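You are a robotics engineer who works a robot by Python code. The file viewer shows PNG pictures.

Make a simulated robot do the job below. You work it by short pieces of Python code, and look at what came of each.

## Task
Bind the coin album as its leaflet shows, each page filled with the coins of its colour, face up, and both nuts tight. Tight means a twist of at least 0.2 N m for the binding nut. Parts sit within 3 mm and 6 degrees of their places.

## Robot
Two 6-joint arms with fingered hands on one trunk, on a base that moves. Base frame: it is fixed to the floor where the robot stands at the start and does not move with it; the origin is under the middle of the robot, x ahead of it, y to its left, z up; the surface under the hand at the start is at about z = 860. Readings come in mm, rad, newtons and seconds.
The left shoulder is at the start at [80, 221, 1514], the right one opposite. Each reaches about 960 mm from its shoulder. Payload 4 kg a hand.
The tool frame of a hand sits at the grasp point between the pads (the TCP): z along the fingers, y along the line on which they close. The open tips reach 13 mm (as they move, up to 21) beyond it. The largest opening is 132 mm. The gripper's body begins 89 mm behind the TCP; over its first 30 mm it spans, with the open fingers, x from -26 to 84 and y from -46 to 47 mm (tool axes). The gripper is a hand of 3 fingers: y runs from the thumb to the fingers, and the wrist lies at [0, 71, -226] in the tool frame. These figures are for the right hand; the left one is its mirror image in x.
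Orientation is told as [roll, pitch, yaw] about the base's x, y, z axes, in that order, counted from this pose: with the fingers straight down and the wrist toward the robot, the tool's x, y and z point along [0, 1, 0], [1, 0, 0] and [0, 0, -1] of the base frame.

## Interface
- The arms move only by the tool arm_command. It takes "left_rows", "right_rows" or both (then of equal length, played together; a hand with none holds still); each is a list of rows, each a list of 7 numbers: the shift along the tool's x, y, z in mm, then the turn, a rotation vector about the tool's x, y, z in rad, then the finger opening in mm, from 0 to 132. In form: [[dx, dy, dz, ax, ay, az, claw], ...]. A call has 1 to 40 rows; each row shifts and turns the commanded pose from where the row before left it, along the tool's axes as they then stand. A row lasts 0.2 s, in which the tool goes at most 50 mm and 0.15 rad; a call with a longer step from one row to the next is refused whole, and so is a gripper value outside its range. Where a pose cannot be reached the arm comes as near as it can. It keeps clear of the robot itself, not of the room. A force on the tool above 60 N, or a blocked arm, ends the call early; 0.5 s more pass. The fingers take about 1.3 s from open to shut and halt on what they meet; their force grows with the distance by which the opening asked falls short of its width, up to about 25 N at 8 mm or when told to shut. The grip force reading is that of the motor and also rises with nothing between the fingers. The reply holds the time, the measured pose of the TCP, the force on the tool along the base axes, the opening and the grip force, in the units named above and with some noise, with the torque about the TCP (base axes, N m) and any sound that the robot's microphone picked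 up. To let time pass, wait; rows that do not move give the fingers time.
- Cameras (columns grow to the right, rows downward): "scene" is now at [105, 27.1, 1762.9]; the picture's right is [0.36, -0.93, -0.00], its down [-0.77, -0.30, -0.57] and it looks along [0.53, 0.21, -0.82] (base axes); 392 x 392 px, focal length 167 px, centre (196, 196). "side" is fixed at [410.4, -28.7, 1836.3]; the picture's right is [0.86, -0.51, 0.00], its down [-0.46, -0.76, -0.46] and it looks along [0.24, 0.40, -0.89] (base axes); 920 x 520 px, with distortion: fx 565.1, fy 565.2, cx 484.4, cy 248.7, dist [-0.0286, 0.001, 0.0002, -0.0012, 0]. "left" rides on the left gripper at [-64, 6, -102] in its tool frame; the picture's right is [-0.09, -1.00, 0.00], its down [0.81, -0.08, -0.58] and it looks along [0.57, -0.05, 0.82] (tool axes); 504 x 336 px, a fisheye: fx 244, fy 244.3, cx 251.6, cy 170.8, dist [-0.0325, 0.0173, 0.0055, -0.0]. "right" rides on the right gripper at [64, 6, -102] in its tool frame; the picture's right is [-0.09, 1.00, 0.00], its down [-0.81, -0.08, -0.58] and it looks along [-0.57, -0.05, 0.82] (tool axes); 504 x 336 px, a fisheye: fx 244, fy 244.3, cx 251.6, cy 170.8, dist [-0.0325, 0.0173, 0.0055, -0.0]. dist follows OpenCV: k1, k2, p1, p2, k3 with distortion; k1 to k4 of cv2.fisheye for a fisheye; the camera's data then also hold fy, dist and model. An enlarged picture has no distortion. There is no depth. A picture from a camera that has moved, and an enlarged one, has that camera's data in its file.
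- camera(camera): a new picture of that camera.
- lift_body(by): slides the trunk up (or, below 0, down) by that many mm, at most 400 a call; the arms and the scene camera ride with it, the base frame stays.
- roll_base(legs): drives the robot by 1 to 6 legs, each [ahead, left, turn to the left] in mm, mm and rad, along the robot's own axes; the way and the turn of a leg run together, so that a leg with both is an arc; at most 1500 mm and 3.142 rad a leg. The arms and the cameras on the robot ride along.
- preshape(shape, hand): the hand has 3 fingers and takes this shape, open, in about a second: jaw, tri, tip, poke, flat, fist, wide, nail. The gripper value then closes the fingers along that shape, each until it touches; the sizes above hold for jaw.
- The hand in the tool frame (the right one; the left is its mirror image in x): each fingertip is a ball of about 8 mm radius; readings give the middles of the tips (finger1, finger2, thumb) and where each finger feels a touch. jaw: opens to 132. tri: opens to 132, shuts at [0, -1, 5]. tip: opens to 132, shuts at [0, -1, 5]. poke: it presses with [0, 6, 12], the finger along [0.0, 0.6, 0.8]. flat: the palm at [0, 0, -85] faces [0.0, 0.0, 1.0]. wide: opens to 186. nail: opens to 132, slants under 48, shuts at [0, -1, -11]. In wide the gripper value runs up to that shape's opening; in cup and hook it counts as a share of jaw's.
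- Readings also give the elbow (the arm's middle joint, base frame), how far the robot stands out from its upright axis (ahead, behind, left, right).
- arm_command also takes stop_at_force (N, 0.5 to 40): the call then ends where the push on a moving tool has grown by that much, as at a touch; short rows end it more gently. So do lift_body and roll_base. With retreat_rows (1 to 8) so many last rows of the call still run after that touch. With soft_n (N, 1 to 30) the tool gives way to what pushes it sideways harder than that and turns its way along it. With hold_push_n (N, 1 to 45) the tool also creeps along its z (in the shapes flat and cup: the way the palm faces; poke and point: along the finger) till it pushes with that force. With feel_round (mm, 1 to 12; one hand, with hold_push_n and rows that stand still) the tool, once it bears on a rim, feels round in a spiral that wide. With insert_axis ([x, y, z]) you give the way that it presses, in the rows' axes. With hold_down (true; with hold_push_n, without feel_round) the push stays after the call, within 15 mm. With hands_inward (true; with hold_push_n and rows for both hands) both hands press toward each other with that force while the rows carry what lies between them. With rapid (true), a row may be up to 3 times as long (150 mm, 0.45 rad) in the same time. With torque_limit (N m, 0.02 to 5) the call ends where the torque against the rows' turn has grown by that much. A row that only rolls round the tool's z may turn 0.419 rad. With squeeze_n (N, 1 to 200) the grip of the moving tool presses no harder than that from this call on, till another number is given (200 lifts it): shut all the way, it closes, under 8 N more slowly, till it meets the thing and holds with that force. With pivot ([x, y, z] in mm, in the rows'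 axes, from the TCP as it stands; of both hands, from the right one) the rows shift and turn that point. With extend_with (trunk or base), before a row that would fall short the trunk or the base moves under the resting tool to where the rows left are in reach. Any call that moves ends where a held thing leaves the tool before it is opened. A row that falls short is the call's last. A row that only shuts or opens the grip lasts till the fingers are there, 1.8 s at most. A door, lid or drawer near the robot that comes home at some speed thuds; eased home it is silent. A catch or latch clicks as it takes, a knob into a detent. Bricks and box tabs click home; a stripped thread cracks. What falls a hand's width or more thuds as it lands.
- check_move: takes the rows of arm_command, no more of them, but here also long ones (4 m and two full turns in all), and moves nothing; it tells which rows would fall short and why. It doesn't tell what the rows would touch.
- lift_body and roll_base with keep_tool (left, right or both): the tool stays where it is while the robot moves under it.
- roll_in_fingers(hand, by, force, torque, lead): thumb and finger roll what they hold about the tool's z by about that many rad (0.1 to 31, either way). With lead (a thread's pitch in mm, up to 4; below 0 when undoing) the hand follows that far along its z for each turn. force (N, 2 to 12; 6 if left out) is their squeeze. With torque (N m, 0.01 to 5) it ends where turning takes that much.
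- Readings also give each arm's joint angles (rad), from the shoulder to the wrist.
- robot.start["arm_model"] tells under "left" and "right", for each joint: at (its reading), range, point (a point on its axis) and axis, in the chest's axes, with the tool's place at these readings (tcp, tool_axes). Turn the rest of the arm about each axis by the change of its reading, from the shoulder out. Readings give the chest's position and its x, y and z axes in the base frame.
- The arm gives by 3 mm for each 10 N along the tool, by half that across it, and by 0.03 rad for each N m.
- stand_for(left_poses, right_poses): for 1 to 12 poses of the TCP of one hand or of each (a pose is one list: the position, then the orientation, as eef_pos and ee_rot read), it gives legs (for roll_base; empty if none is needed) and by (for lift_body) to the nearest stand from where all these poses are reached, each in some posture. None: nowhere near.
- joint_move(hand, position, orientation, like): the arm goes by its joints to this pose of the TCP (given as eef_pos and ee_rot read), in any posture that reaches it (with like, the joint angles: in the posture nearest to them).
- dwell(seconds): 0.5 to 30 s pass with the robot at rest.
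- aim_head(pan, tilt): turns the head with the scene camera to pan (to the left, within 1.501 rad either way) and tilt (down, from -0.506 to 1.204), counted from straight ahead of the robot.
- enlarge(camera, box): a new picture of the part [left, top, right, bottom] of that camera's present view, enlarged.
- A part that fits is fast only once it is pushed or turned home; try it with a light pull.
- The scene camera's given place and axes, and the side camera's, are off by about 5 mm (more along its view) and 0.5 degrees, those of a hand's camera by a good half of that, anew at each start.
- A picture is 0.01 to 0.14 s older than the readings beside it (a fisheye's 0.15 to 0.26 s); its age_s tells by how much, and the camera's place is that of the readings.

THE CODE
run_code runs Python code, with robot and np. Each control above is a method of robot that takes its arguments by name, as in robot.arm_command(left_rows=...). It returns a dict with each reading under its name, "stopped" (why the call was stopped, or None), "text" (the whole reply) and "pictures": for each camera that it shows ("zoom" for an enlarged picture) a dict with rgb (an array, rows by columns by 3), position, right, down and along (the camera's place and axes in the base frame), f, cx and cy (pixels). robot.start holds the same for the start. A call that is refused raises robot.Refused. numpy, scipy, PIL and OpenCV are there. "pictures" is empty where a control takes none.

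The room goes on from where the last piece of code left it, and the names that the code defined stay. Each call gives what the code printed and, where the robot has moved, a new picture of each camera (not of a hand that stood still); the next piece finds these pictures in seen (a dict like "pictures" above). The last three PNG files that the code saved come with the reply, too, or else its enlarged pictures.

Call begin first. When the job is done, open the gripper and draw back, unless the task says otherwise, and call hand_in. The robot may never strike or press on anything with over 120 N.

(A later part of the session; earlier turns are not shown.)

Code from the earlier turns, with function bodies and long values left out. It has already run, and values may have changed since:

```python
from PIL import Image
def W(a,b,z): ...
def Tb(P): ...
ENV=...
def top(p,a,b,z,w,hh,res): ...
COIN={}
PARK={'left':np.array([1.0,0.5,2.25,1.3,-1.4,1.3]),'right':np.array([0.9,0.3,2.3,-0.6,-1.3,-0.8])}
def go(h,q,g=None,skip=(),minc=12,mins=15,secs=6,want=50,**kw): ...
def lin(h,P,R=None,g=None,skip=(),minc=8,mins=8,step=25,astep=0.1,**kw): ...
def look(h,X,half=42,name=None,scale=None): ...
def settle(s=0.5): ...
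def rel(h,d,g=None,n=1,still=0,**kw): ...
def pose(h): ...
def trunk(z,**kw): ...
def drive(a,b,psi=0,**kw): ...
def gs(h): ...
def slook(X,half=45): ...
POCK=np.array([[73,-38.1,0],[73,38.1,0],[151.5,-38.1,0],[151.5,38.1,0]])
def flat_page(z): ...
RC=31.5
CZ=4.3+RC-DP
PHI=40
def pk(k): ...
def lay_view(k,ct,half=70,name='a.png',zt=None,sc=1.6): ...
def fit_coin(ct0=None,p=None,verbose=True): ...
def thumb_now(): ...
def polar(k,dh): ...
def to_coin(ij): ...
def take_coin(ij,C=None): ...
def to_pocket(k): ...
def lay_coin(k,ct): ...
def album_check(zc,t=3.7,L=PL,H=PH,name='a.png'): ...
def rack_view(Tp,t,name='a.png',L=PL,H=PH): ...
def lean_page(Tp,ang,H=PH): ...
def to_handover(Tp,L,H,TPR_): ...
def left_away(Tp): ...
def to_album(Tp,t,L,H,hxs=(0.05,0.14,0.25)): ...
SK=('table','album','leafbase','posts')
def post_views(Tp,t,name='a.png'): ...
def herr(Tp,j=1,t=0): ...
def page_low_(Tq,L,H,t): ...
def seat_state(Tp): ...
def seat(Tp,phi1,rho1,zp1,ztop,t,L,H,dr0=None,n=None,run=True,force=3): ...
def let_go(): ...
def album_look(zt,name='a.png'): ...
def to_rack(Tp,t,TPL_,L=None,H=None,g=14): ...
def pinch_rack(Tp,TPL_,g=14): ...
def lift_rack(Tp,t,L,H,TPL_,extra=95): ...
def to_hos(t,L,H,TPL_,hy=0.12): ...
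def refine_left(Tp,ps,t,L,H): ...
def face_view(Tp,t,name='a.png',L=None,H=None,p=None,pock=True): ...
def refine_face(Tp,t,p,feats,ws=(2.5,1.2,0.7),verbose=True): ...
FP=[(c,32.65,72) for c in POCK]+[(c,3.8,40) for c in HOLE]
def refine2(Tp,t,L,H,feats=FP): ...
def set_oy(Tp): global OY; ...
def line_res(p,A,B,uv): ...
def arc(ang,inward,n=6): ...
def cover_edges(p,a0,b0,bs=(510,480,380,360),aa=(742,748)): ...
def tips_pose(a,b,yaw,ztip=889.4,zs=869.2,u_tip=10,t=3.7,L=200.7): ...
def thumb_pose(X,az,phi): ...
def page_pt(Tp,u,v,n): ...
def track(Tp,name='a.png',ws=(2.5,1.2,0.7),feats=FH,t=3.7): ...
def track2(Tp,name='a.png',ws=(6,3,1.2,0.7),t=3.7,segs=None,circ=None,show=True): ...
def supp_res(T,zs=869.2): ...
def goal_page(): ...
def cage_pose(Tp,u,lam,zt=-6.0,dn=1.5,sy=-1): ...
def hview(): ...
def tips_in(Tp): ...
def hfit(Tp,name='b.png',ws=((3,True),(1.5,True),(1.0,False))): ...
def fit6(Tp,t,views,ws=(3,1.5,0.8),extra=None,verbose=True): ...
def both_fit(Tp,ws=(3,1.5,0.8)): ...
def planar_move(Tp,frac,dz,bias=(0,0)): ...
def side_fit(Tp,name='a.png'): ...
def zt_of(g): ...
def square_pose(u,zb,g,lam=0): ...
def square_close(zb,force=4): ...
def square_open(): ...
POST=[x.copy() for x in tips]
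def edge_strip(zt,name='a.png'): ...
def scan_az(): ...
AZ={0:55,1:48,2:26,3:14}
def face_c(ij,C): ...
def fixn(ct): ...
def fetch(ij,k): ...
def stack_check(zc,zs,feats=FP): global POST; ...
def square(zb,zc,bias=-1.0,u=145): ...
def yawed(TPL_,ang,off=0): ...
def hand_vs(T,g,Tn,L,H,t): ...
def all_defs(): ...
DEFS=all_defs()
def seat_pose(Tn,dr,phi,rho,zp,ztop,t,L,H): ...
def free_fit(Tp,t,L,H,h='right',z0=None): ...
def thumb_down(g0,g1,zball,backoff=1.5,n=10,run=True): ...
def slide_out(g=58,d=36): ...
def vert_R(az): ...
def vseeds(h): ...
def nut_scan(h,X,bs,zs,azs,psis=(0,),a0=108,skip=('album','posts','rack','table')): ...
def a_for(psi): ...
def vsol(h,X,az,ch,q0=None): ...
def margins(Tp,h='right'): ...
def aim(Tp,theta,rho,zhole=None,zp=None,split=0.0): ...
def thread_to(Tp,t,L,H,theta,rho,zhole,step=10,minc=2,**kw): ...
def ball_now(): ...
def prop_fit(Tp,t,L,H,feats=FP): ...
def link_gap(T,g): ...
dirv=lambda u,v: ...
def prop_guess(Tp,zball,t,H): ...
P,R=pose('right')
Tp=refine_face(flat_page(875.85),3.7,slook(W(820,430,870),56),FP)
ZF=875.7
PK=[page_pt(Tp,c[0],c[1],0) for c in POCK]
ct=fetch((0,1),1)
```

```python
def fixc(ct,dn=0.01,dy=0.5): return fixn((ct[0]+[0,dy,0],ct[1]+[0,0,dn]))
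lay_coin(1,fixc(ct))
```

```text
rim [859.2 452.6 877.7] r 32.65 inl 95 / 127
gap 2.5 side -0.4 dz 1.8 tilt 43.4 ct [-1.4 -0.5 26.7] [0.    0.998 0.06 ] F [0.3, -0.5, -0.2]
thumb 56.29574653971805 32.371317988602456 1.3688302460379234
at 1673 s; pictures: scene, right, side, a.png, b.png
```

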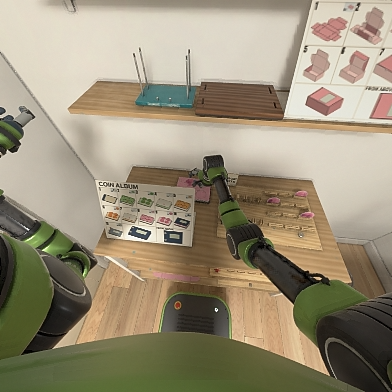

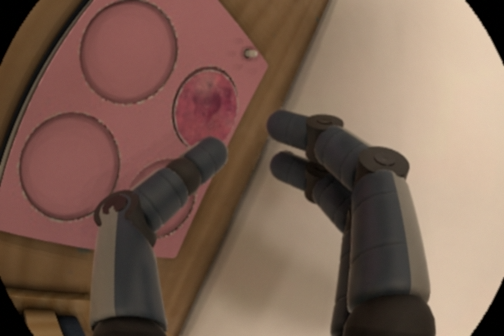

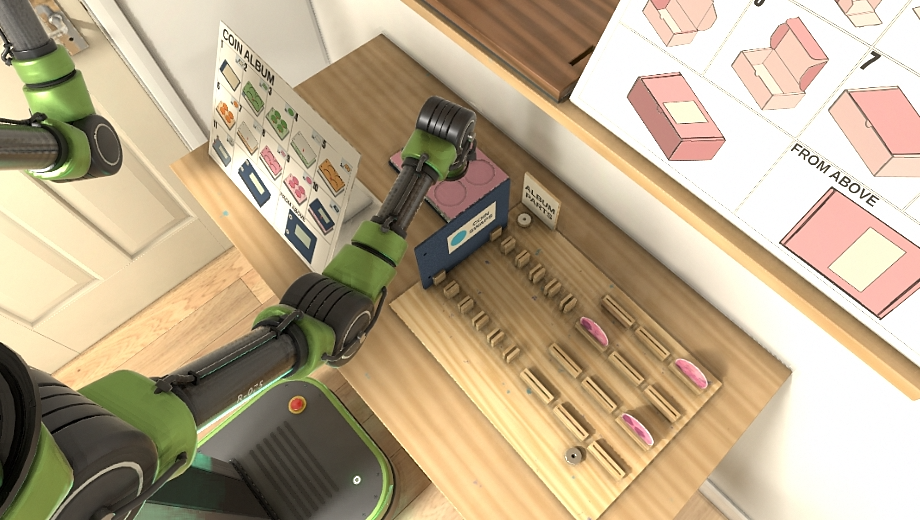

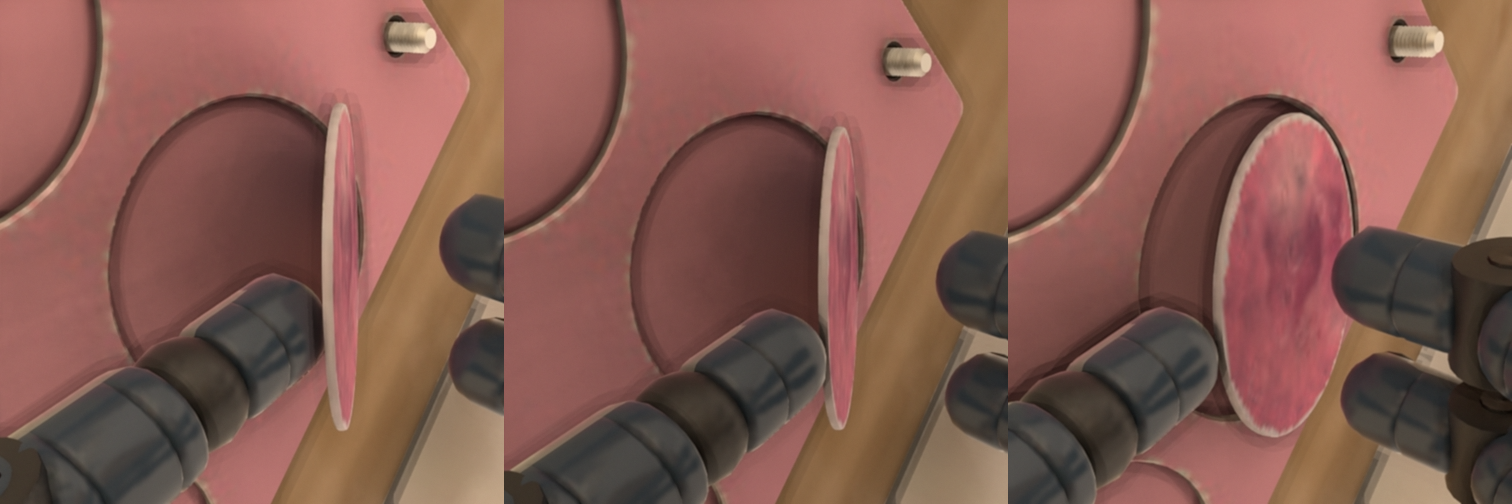

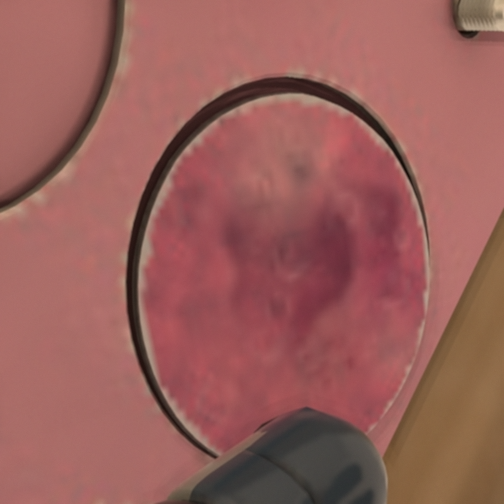

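```python
def pocket_check(name='c.png',z=877.7):
    p=slook(W(822,410,875),50); ims=[top(p,*Tb(PK[k])[:2],z,400,400,0.19) for k in range(4)]; Image.fromarray(np.hstack(ims)).save(name)
C=to_coin((1,2)); pocket_check(); assert np.linalg.norm(C-COIN[1,2])<4.5
take_coin((1,2),face_c((1,2),C)); ct=to_pocket(3); print(ct)
```

```text
path clearances [51, 46, 47, 63, 71]
((46.1, 'rack'), 347.0, 0.36)
((72.0, 'board'), 401.5, 0.37)
coin in hand [-2.68  1.17 53.25] [-0.021  0.999  0.029] width 1.6 pinch off plane -1.46
coin seen - model [-1.5  1.   0.8]
w 0.6 g 24.9 tips [[12.1, 7.1, 5.0], [-11.5, 5.9, 3.9], [-0.2, -6.7, 2.9]] touch [[12.6, 0.6, 5.2], [-10.8, 1.7, 4.3], [-0.1, 0.5, 2.7]] F [-1.1, 0.2, 0.2]
path clearances [40, 55, 42, 42, 43]
((38.0, 'coins'), 345.1, 0.35)
((38.1, 'leaflet'), 345.7, 0.41)
rim [858.6 375.9 877.7] r 32.65 inl 103 / 141
coin in hand [ 2.59 -1.66 23.75] [0.018 0.997 0.078] width 2.0 pinch off plane 1.28
(array([ 2.589, -1.657, 23.753]), array([0.018, 0.997, 0.078]))
at 1701 s; pictures: scene, right, side, a.png, c.png, b.png
```

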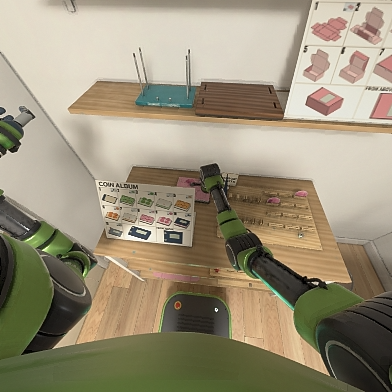

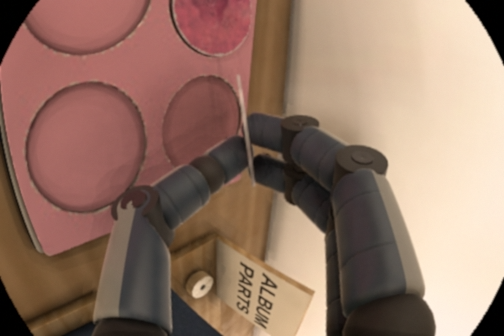

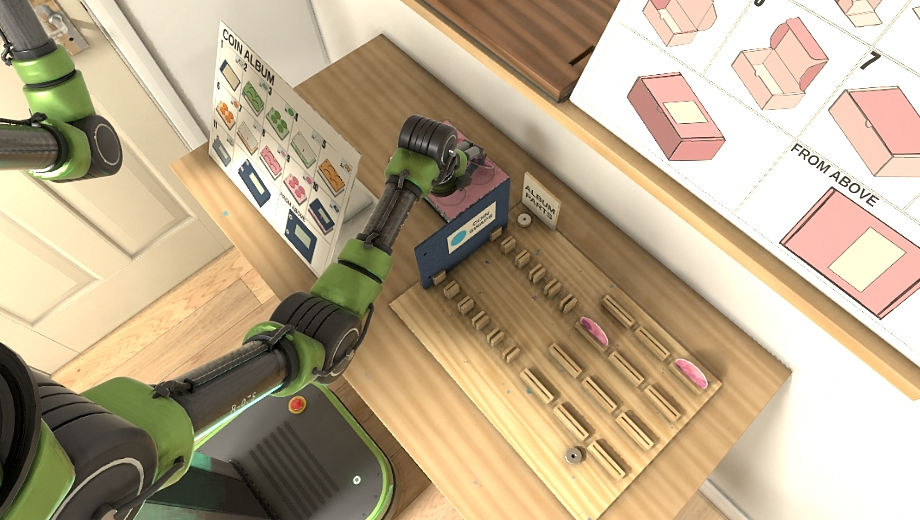

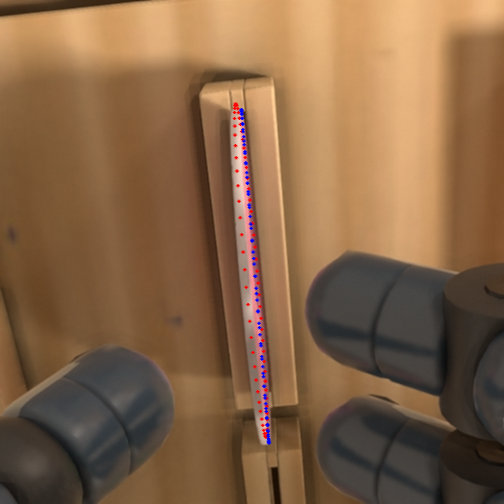

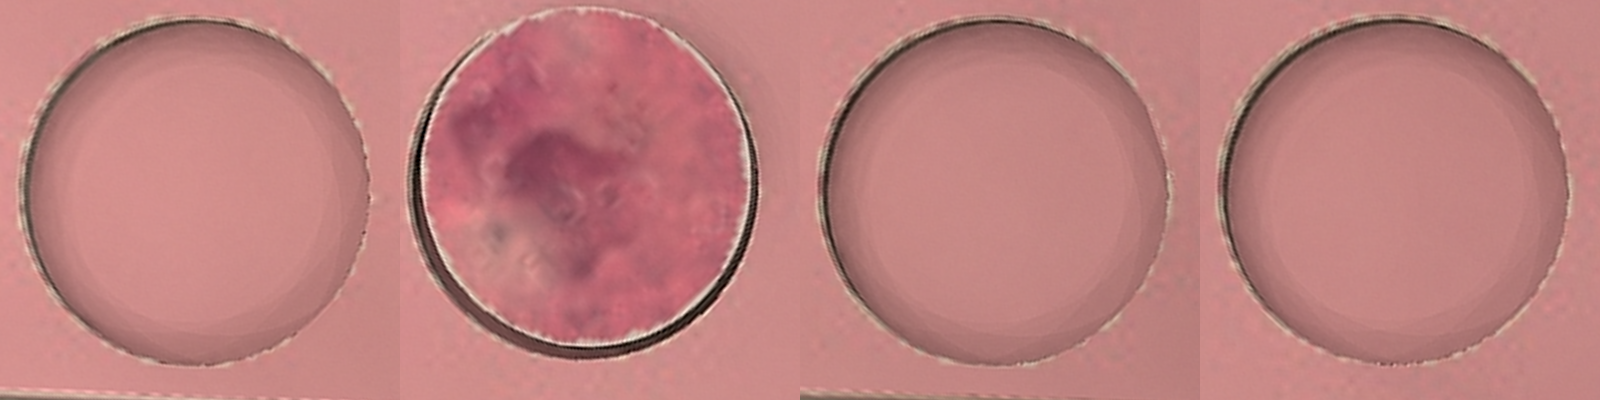

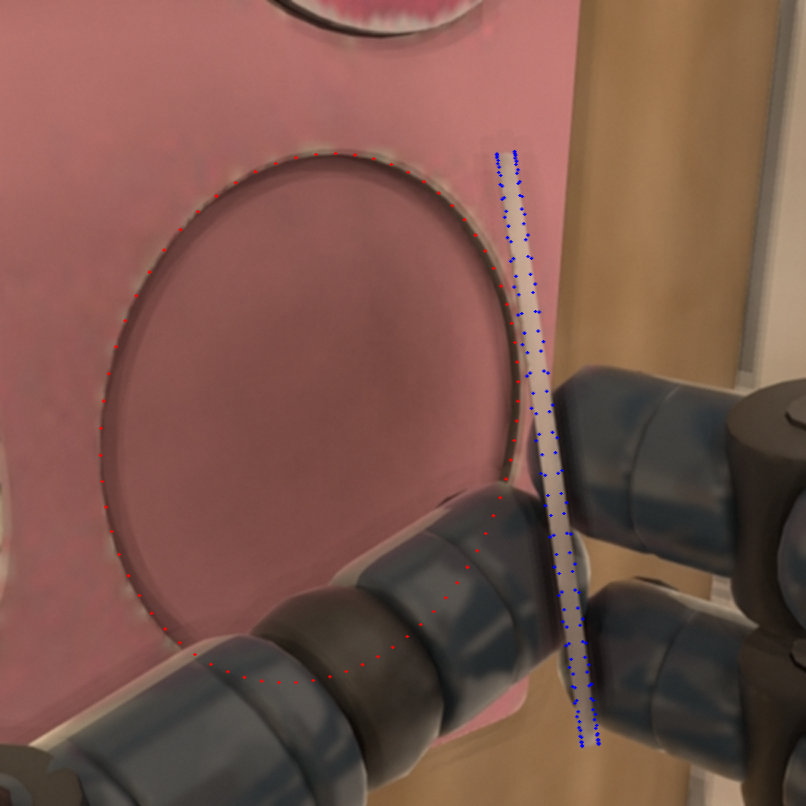

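```python
lay_coin(3,fixc(ct,dn=-0.01,dy=0.5))
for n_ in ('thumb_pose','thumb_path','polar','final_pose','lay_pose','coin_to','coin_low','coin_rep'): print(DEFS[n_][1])
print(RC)
```

```text
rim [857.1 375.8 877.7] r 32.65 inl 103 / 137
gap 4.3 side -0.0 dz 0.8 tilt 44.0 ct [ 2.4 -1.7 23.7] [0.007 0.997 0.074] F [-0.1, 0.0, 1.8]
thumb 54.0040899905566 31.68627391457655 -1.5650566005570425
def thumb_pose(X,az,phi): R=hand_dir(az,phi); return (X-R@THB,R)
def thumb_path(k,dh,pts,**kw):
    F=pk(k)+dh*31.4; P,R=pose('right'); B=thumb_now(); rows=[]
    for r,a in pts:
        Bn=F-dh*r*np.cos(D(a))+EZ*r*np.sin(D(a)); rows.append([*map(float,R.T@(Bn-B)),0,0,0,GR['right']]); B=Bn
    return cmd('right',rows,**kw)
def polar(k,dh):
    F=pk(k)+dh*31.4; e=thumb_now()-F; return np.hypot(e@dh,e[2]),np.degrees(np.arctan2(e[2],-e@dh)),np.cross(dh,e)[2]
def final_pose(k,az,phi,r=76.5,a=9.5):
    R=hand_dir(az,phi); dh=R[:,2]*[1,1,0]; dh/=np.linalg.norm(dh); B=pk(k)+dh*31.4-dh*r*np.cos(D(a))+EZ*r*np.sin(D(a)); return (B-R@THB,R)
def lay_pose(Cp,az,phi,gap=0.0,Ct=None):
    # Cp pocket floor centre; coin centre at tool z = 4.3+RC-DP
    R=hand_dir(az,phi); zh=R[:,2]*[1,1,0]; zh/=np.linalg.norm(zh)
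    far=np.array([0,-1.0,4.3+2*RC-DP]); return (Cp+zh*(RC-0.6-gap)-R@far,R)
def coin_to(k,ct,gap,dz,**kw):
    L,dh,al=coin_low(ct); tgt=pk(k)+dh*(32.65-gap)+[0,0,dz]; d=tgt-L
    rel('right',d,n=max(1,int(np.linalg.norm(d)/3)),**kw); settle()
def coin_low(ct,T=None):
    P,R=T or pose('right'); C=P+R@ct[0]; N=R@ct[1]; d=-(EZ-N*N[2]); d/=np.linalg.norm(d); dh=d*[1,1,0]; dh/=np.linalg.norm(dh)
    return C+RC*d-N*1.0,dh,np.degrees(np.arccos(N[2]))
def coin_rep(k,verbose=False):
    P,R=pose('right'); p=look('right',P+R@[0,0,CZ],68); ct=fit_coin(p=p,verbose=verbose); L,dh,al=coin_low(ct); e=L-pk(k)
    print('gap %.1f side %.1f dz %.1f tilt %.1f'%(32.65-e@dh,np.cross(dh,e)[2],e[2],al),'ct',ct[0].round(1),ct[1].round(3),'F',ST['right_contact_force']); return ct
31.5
at 1715 s; pictures: scene, right, side, a.png, b.png
```

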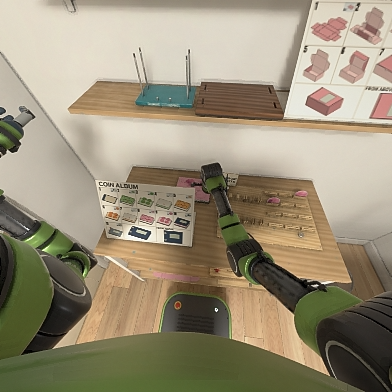

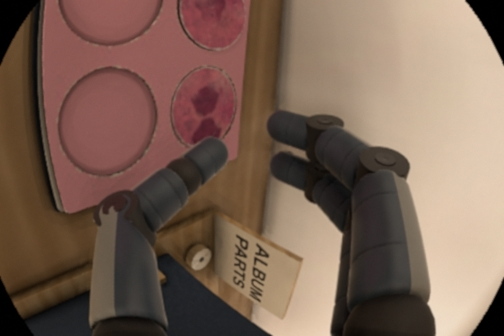

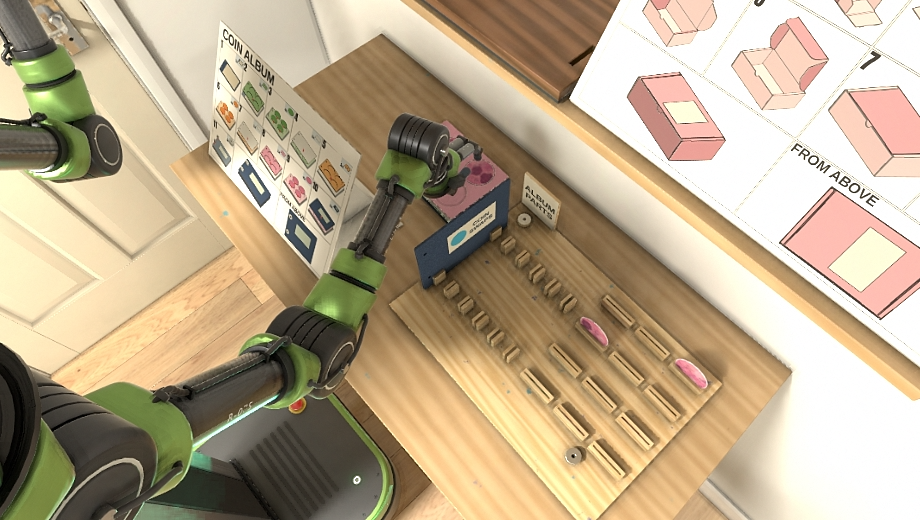

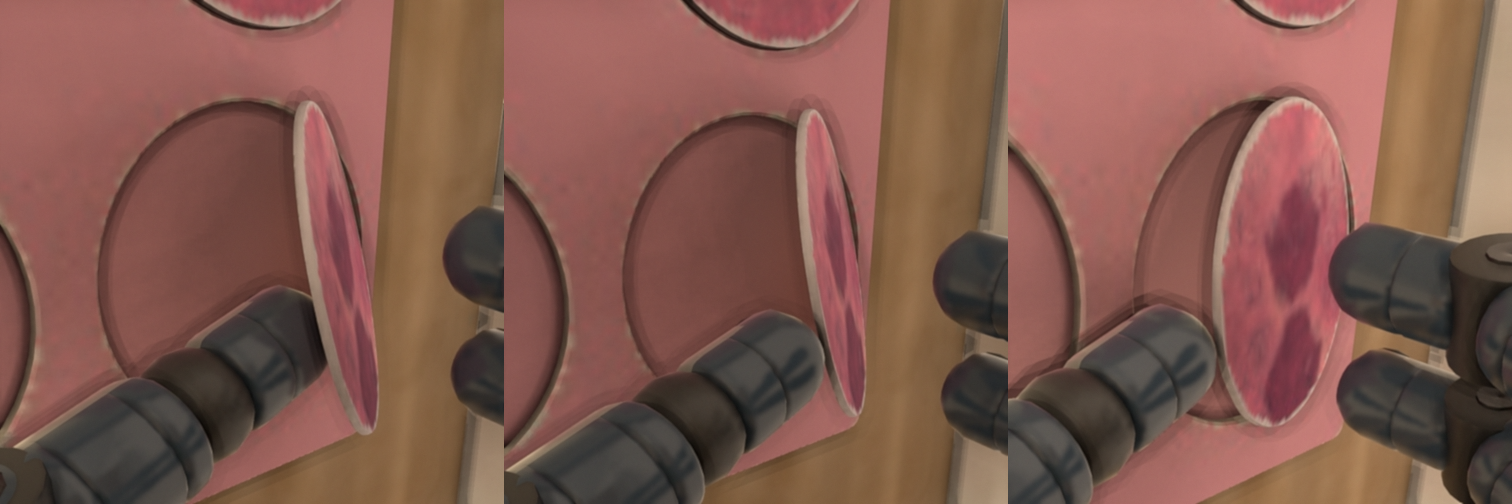

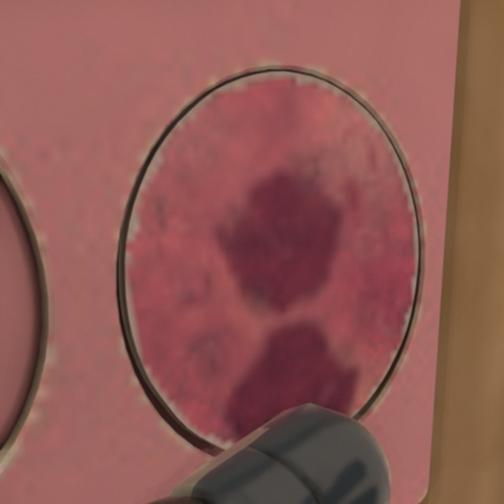

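```python
def drag_coin(k,d,off=(0,0)):
    X=pk(k)+W(*off,0)+[0,0,2.6+8]; T=thumb_pose(X,AZ[k],PHI+6)
    print(lin('right',T[0]+[0,0,35],T[1],20,skip=('album','table'),step=15)); print(lin('right',T[0]+[0,0,4],T[1],20,skip=('album','table','posts'),step=8)); settle()
    r=rel('right',[0,0,-6],n=15,stop_at_force=1.2); settle(); gs('right'); print(Tb(thumb_now()))
    ims=[look('right',pk(k),55)['rgb']]
    r=rel('right',W(*d,-0.3),n=8,stop_at_force=3); settle(); gs('right'); ims.append(look('right',pk(k),55)['rgb'])
    rel('right',[0,0,6],n=3); rel('right',[0,0,40],n=3); settle(); ims.append(look('right',pk(k),55)['rgb']); Image.fromarray(np.hstack(ims)).save('a.png')
drag_coin(1,(-2.6,0.8),off=(0,0))
```

```text
((33.6, 'leaflet'), 331.9, 0.35)
((41.8, 'leaflet'), 330.5, 0.28)
STOPPED stopped in row 8 (right hand): the force on the tool changed by as much as was asked; the commanded pose now lies on the row's line, as far along as the tool got
w 19.0 g 0.2 tips [[12.6, 18.2, 5.1], [-11.9, 18.1, 5.6], [-0.6, -18.9, 3.8]] touch [None, None, [-2.2, -23.6, 12.5]] F [0.5, 0.9, 1.5]
[859.433 453.346 888.182]
w 19.0 g 0.1 tips [[12.6, 18.2, 5.1], [-11.9, 18.1, 5.6], [0.2, -19.9, 5.2]] touch [None, None, [0.8, -25.7, 11.4]] F [0.5, -0.1, 0.5]
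at 1728 s; pictures: scene, right, side, a.png
```

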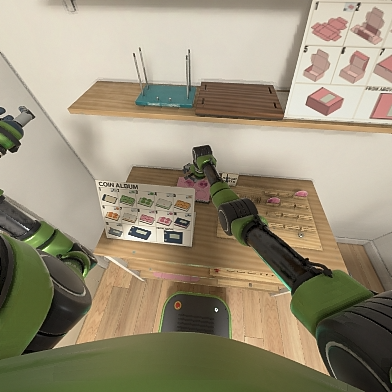

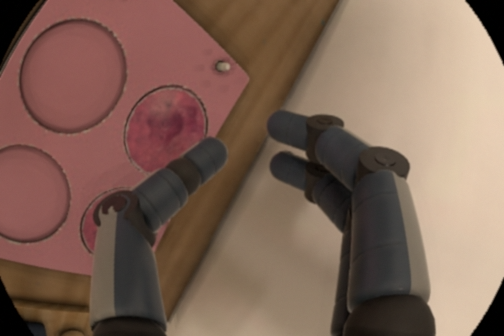

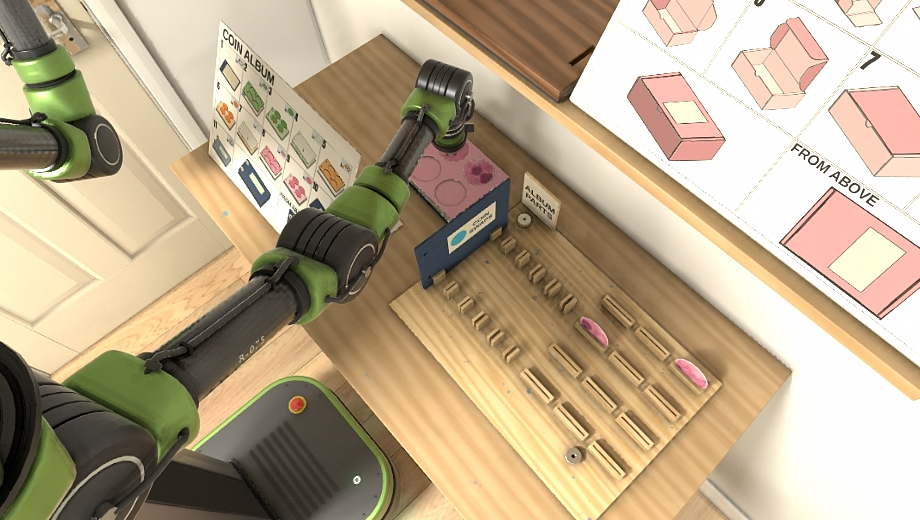

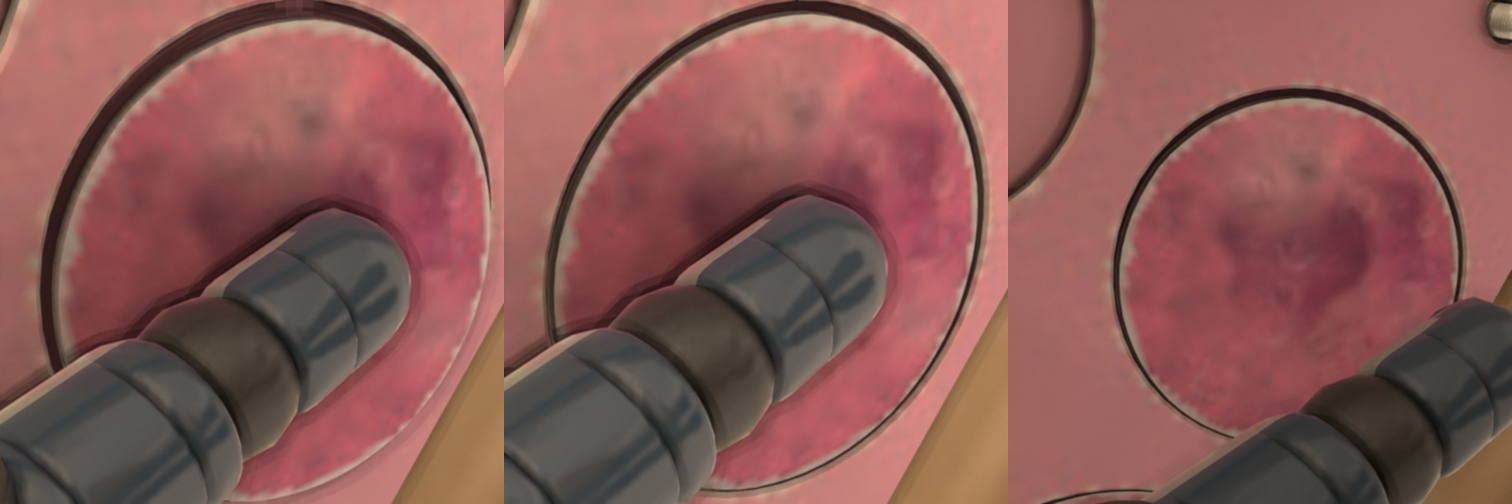

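```python
C=to_coin((2,0)); pocket_check(); assert np.linalg.norm(C-COIN[2,0])<4.5
take_coin((2,0),face_c((2,0),C)); ct=to_pocket(0); print(ct)
```

```text
path clearances [43, 44, 41, 54, 57]
((41.1, 'rack'), 332.2, 0.08)
((54.8, 'blocks'), 388.0, 0.08)
coin in hand [ 1.42  1.97 51.57] [-0.018  0.999  0.026] width 1.7 pinch off plane -1.98
coin seen - model [-2.8 -0.1  2.6]
w 0.3 g 24.8 tips [[11.9, 5.0, 3.8], [-11.9, 4.3, 3.4], [0.0, -6.7, 3.3]] touch [[11.5, 0.7, 5.0], [-12.3, 0.0, 5.2], [0.1, -1.6, 2.2]] F [-1.3, -1.1, -0.1]
path clearances [39, 52, 43, 35]
((30.9, 'leaflet'), 346.8, 0.08)
((15.6, 'posts'), 347.0, 0.35)
rim [784.3 457.4 877.7] r 32.65 inl 85 / 148
coin in hand [ 1.38 -2.83 23.33] [0.01  0.996 0.085] width 2.1 pinch off plane 2.38
(array([ 1.385, -2.825, 23.333]), array([0.01 , 0.996, 0.085]))
at 1757 s; pictures: scene, right, side, a.png, c.png, b.png
```

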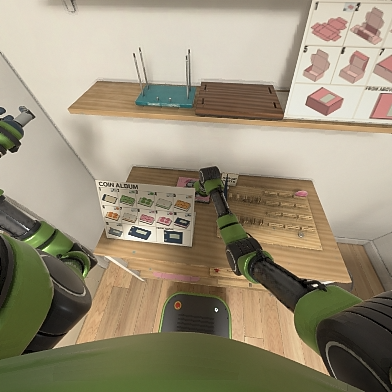

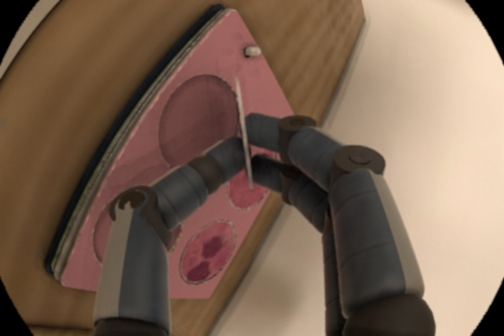

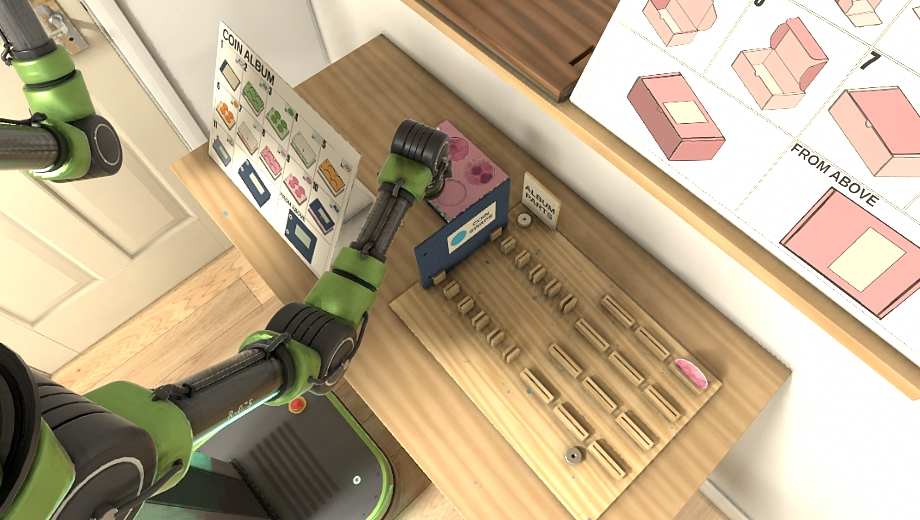

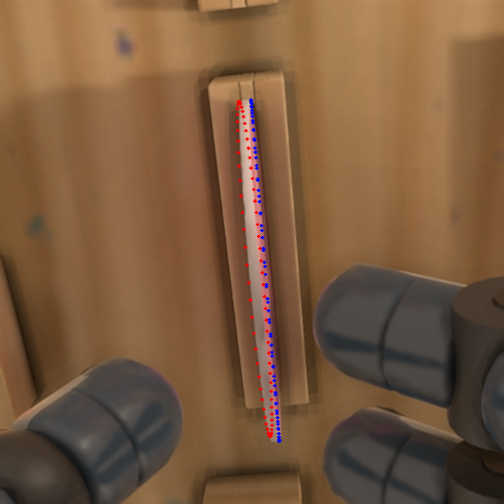

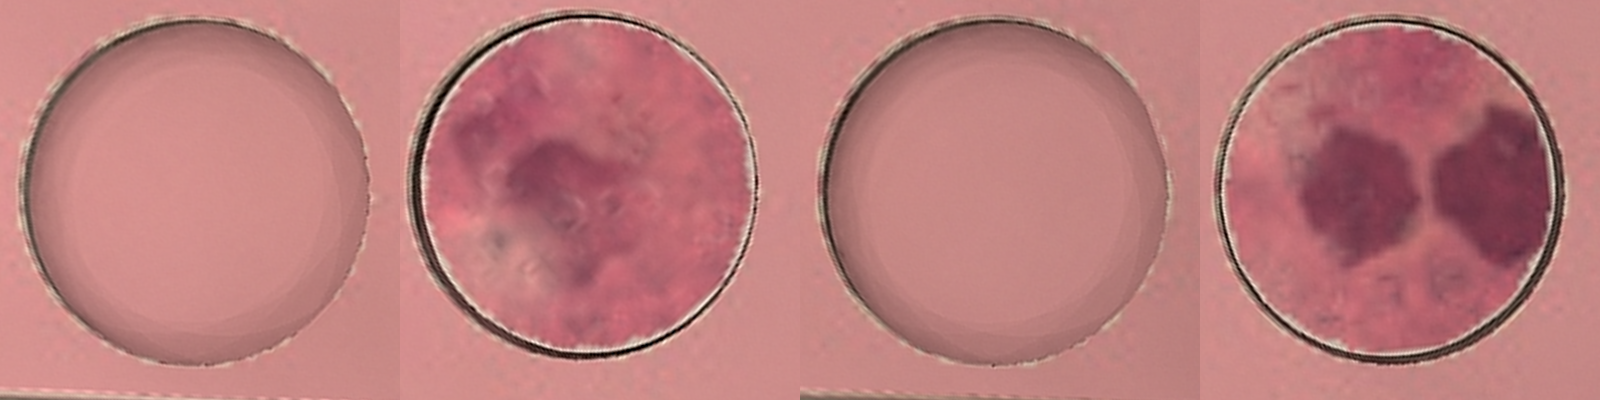

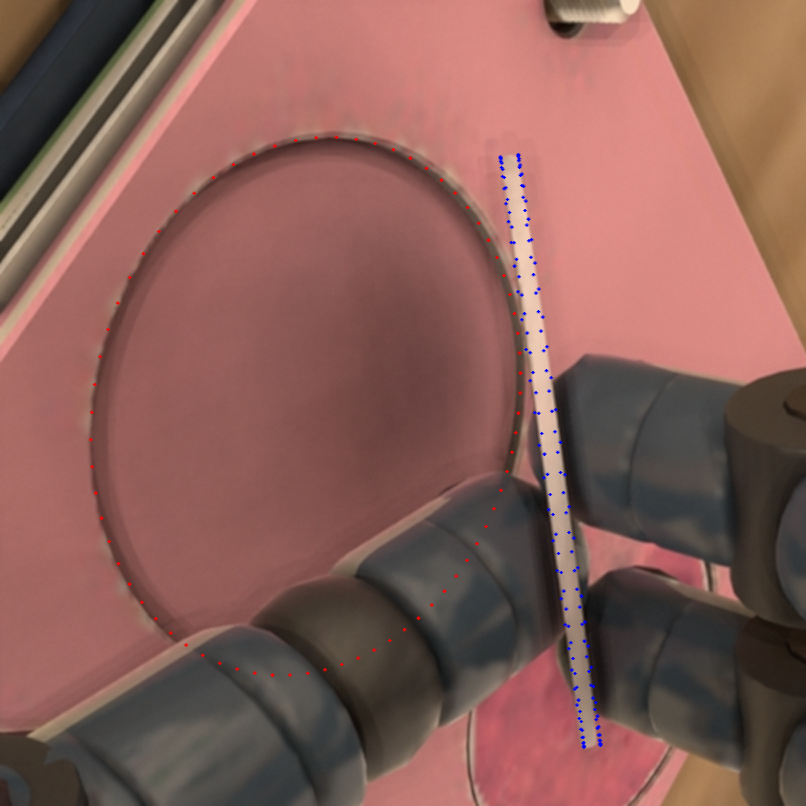

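```python
lay_coin(0,fixc(ct,dn=-0.01,dy=0.3))
```

```text
rim [784.7 457.3 877.7] r 32.65 inl 84 / 133
gap 5.0 side -0.8 dz 0.6 tilt 44.3 ct [ 1.2 -3.  23.5] [-0.008  0.997  0.077] F [0.5, -1.0, 2.1]
thumb 54.196089660405285 32.62546510131246 -1.6748528994689682
at 1771 s; pictures: scene, right, side, a.png, b.png
```

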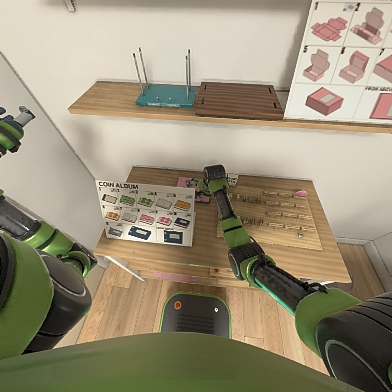

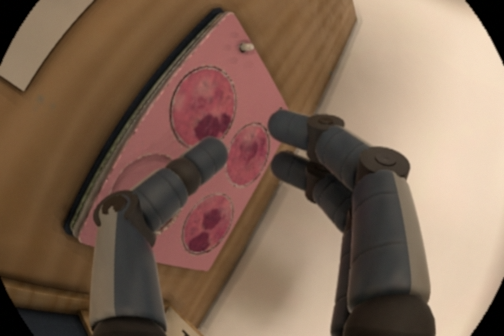

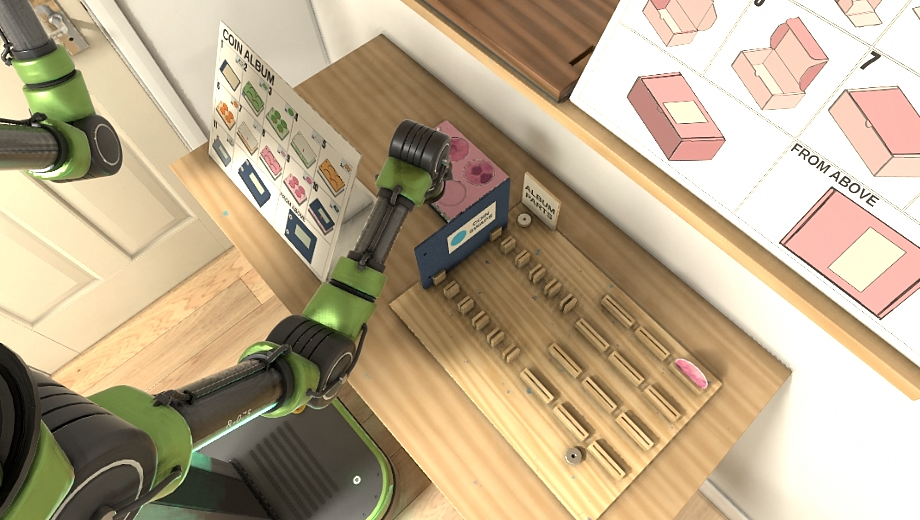

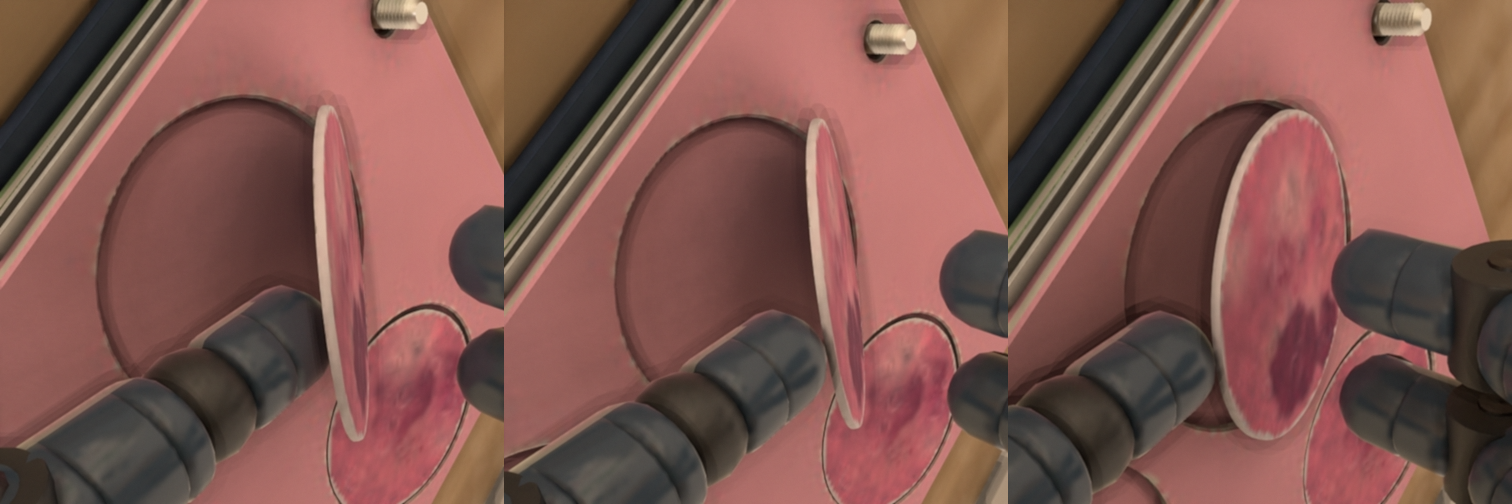

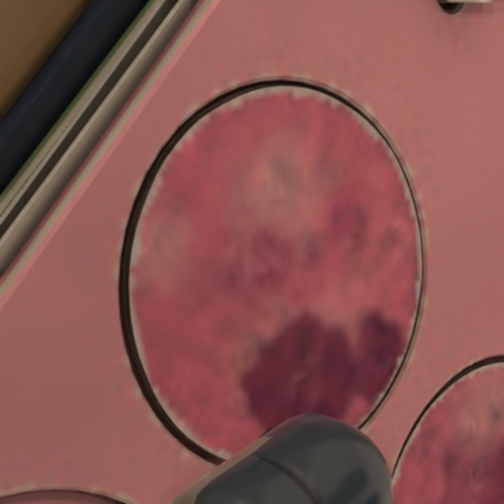

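```python
AZ[2]=25
C=to_coin((3,2)); pocket_check(); assert np.linalg.norm(C-COIN[3,2])<4.5
take_coin((3,2),face_c((3,2),C)); ct=to_pocket(2); print(ct)
```

```text
path clearances [37, 47, 44, 53, 36]
((32.1, 'leaflet'), 352.4, 0.29)
((51.2, 'shelf'), 410.3, 0.34)
coin in hand [ 3.14  0.21 55.08] [-0.011  0.999  0.04 ] width 1.6 pinch off plane -0.99
coin seen - model [-0.1 -2.1  1.3]
w 0.0 g 25.1 tips [[12.4, 5.9, 5.2], [-12.0, 6.2, 4.3], [-0.2, -6.5, 2.3]] touch [[12.5, 0.8, 4.4], [-10.2, 0.7, 5.1], [0.2, -1.0, 3.6]] F [-1.1, 0.1, -0.2]
path clearances [23, 42, 48, 28]
((21.9, 'shelf'), 352.0, 0.24)
((19.1, 'leaflet'), 356.8, 0.29)
rim [781.6 378.8 877.7] r 32.65 inl 102 / 146
coin in hand [-3.14 -1.9  29.98] [0.011 0.997 0.074] width 2.3 pinch off plane 1.23
(array([-3.143, -1.901, 29.978]), array([0.011, 0.997, 0.074]))
at 1799 s; pictures: scene, right, side, a.png, c.png, b.png
```

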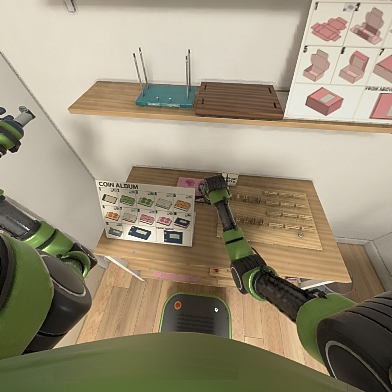

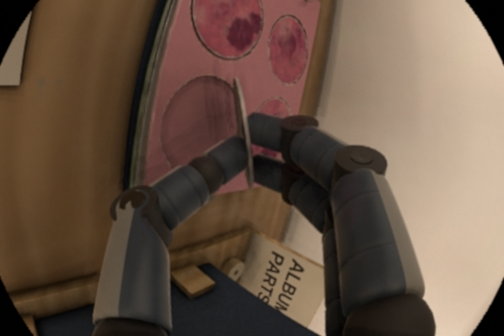

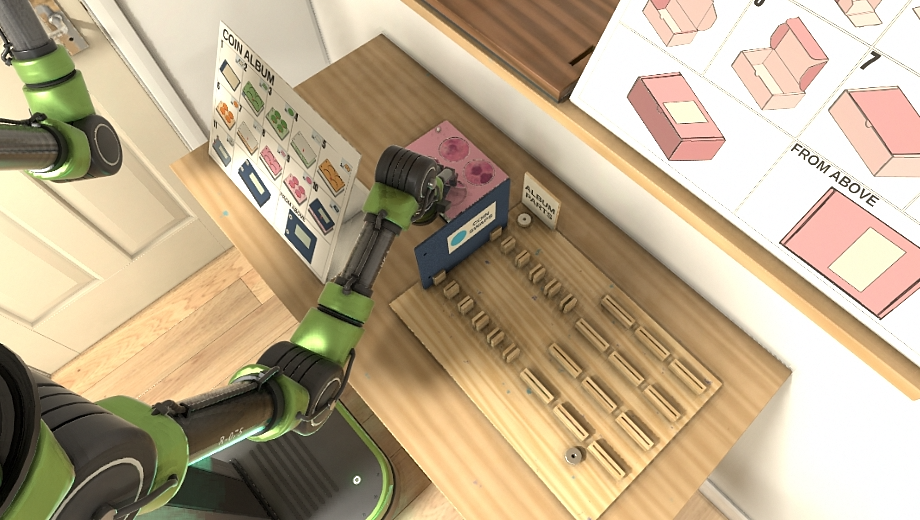

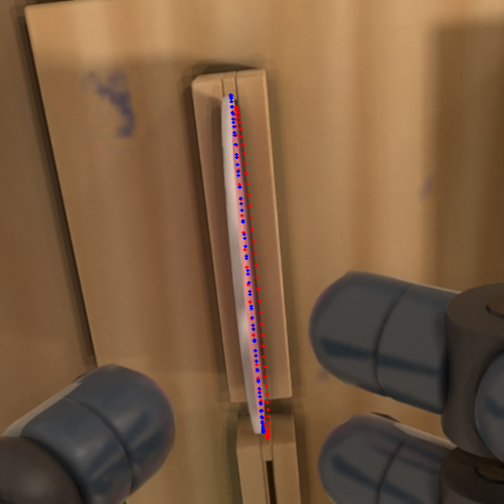

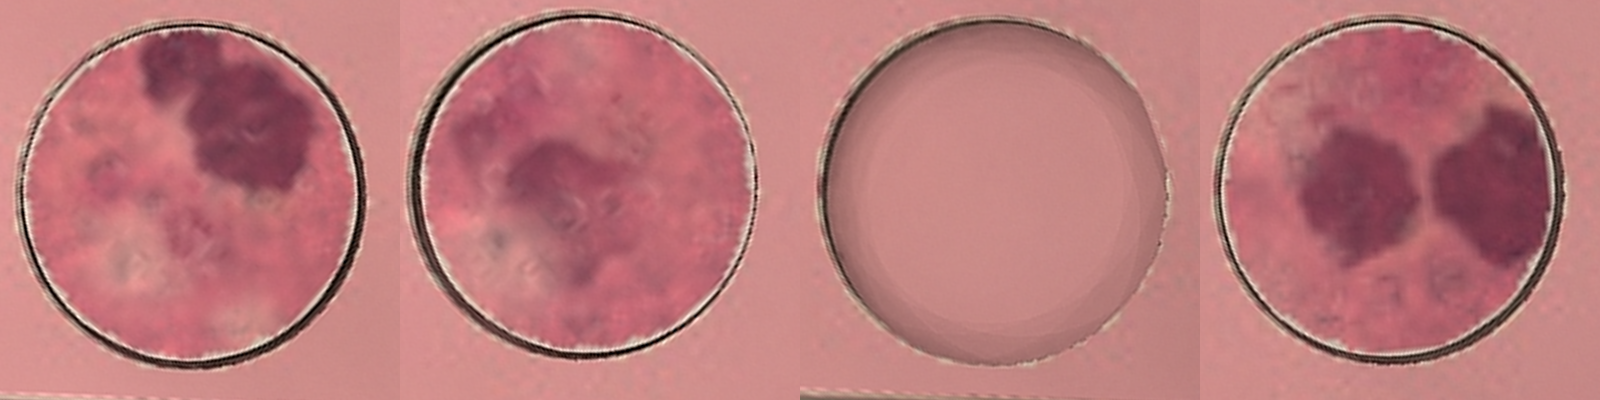

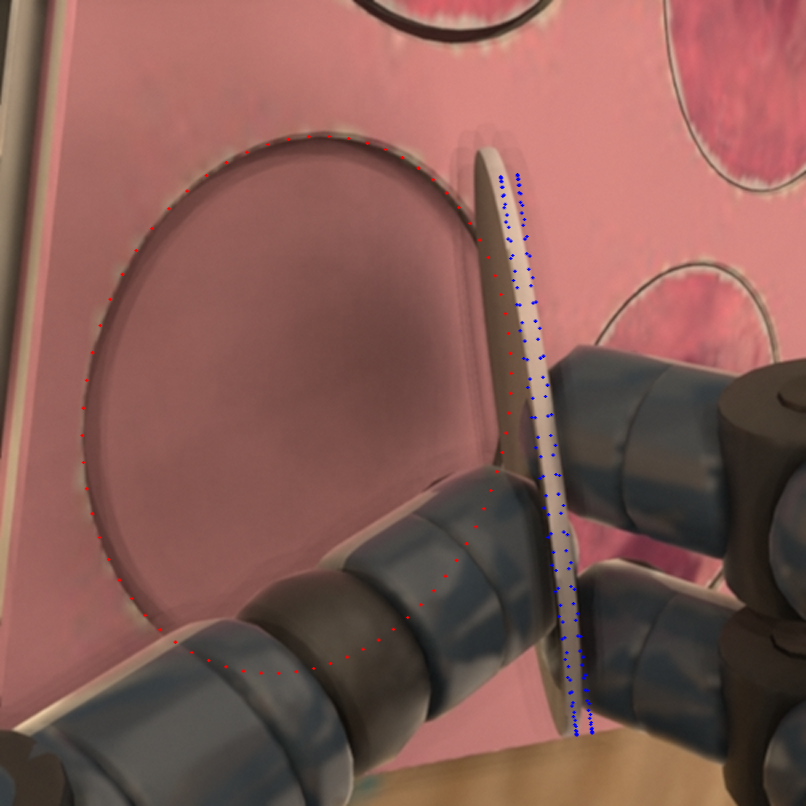

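```python
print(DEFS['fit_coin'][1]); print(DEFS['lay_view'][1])
P,R=pose('right'); p=look('right',P+R@[0,0,CZ],68)
cts=[fit_coin((np.array([0,-2.5,25.]),np.array([0,np.sqrt(1-nz*nz),nz])),p=p) for nz in(0.11,0.14,0.17)]
lay_view(2,cts[1],name='b.png')
```

```text
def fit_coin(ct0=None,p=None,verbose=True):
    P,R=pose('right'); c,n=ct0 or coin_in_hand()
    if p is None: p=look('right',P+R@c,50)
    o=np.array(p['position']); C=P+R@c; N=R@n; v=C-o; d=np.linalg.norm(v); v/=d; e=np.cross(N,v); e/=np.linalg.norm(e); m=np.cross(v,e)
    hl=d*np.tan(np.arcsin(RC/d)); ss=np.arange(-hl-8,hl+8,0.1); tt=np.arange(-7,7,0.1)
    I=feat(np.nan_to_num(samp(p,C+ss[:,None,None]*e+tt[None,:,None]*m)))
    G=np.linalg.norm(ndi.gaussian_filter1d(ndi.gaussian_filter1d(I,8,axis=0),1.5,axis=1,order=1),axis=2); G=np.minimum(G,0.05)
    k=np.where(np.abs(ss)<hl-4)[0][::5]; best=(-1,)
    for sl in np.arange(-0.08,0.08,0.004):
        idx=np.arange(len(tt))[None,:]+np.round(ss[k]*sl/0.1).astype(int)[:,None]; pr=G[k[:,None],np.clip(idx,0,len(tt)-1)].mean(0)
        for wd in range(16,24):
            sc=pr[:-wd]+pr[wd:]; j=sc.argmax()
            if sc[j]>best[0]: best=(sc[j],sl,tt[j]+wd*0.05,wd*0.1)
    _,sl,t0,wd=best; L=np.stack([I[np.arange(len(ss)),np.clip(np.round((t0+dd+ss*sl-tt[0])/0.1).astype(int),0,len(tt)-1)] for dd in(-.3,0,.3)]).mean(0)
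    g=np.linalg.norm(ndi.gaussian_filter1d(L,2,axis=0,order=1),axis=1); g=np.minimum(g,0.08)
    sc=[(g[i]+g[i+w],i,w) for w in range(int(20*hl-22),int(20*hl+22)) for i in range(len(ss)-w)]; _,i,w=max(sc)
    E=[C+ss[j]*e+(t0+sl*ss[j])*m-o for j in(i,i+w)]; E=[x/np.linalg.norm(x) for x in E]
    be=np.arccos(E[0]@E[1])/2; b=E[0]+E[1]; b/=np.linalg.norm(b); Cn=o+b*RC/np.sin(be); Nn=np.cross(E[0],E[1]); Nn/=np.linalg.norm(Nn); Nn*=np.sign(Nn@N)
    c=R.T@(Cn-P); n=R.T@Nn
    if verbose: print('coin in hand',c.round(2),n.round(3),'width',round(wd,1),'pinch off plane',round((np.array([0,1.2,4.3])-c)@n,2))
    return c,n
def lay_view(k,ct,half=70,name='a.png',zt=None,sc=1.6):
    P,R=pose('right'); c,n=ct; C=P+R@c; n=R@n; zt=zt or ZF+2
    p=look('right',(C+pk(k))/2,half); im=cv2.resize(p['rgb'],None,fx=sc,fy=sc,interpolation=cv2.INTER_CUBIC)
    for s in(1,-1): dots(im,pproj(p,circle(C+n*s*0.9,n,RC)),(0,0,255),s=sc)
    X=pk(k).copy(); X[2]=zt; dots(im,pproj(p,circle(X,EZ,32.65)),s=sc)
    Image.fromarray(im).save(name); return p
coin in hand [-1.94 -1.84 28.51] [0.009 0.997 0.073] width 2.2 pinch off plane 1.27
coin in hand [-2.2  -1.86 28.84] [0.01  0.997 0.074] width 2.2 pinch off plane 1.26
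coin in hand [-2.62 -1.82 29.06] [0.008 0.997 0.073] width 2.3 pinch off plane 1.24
at 1799 s; pictures: b.png
```

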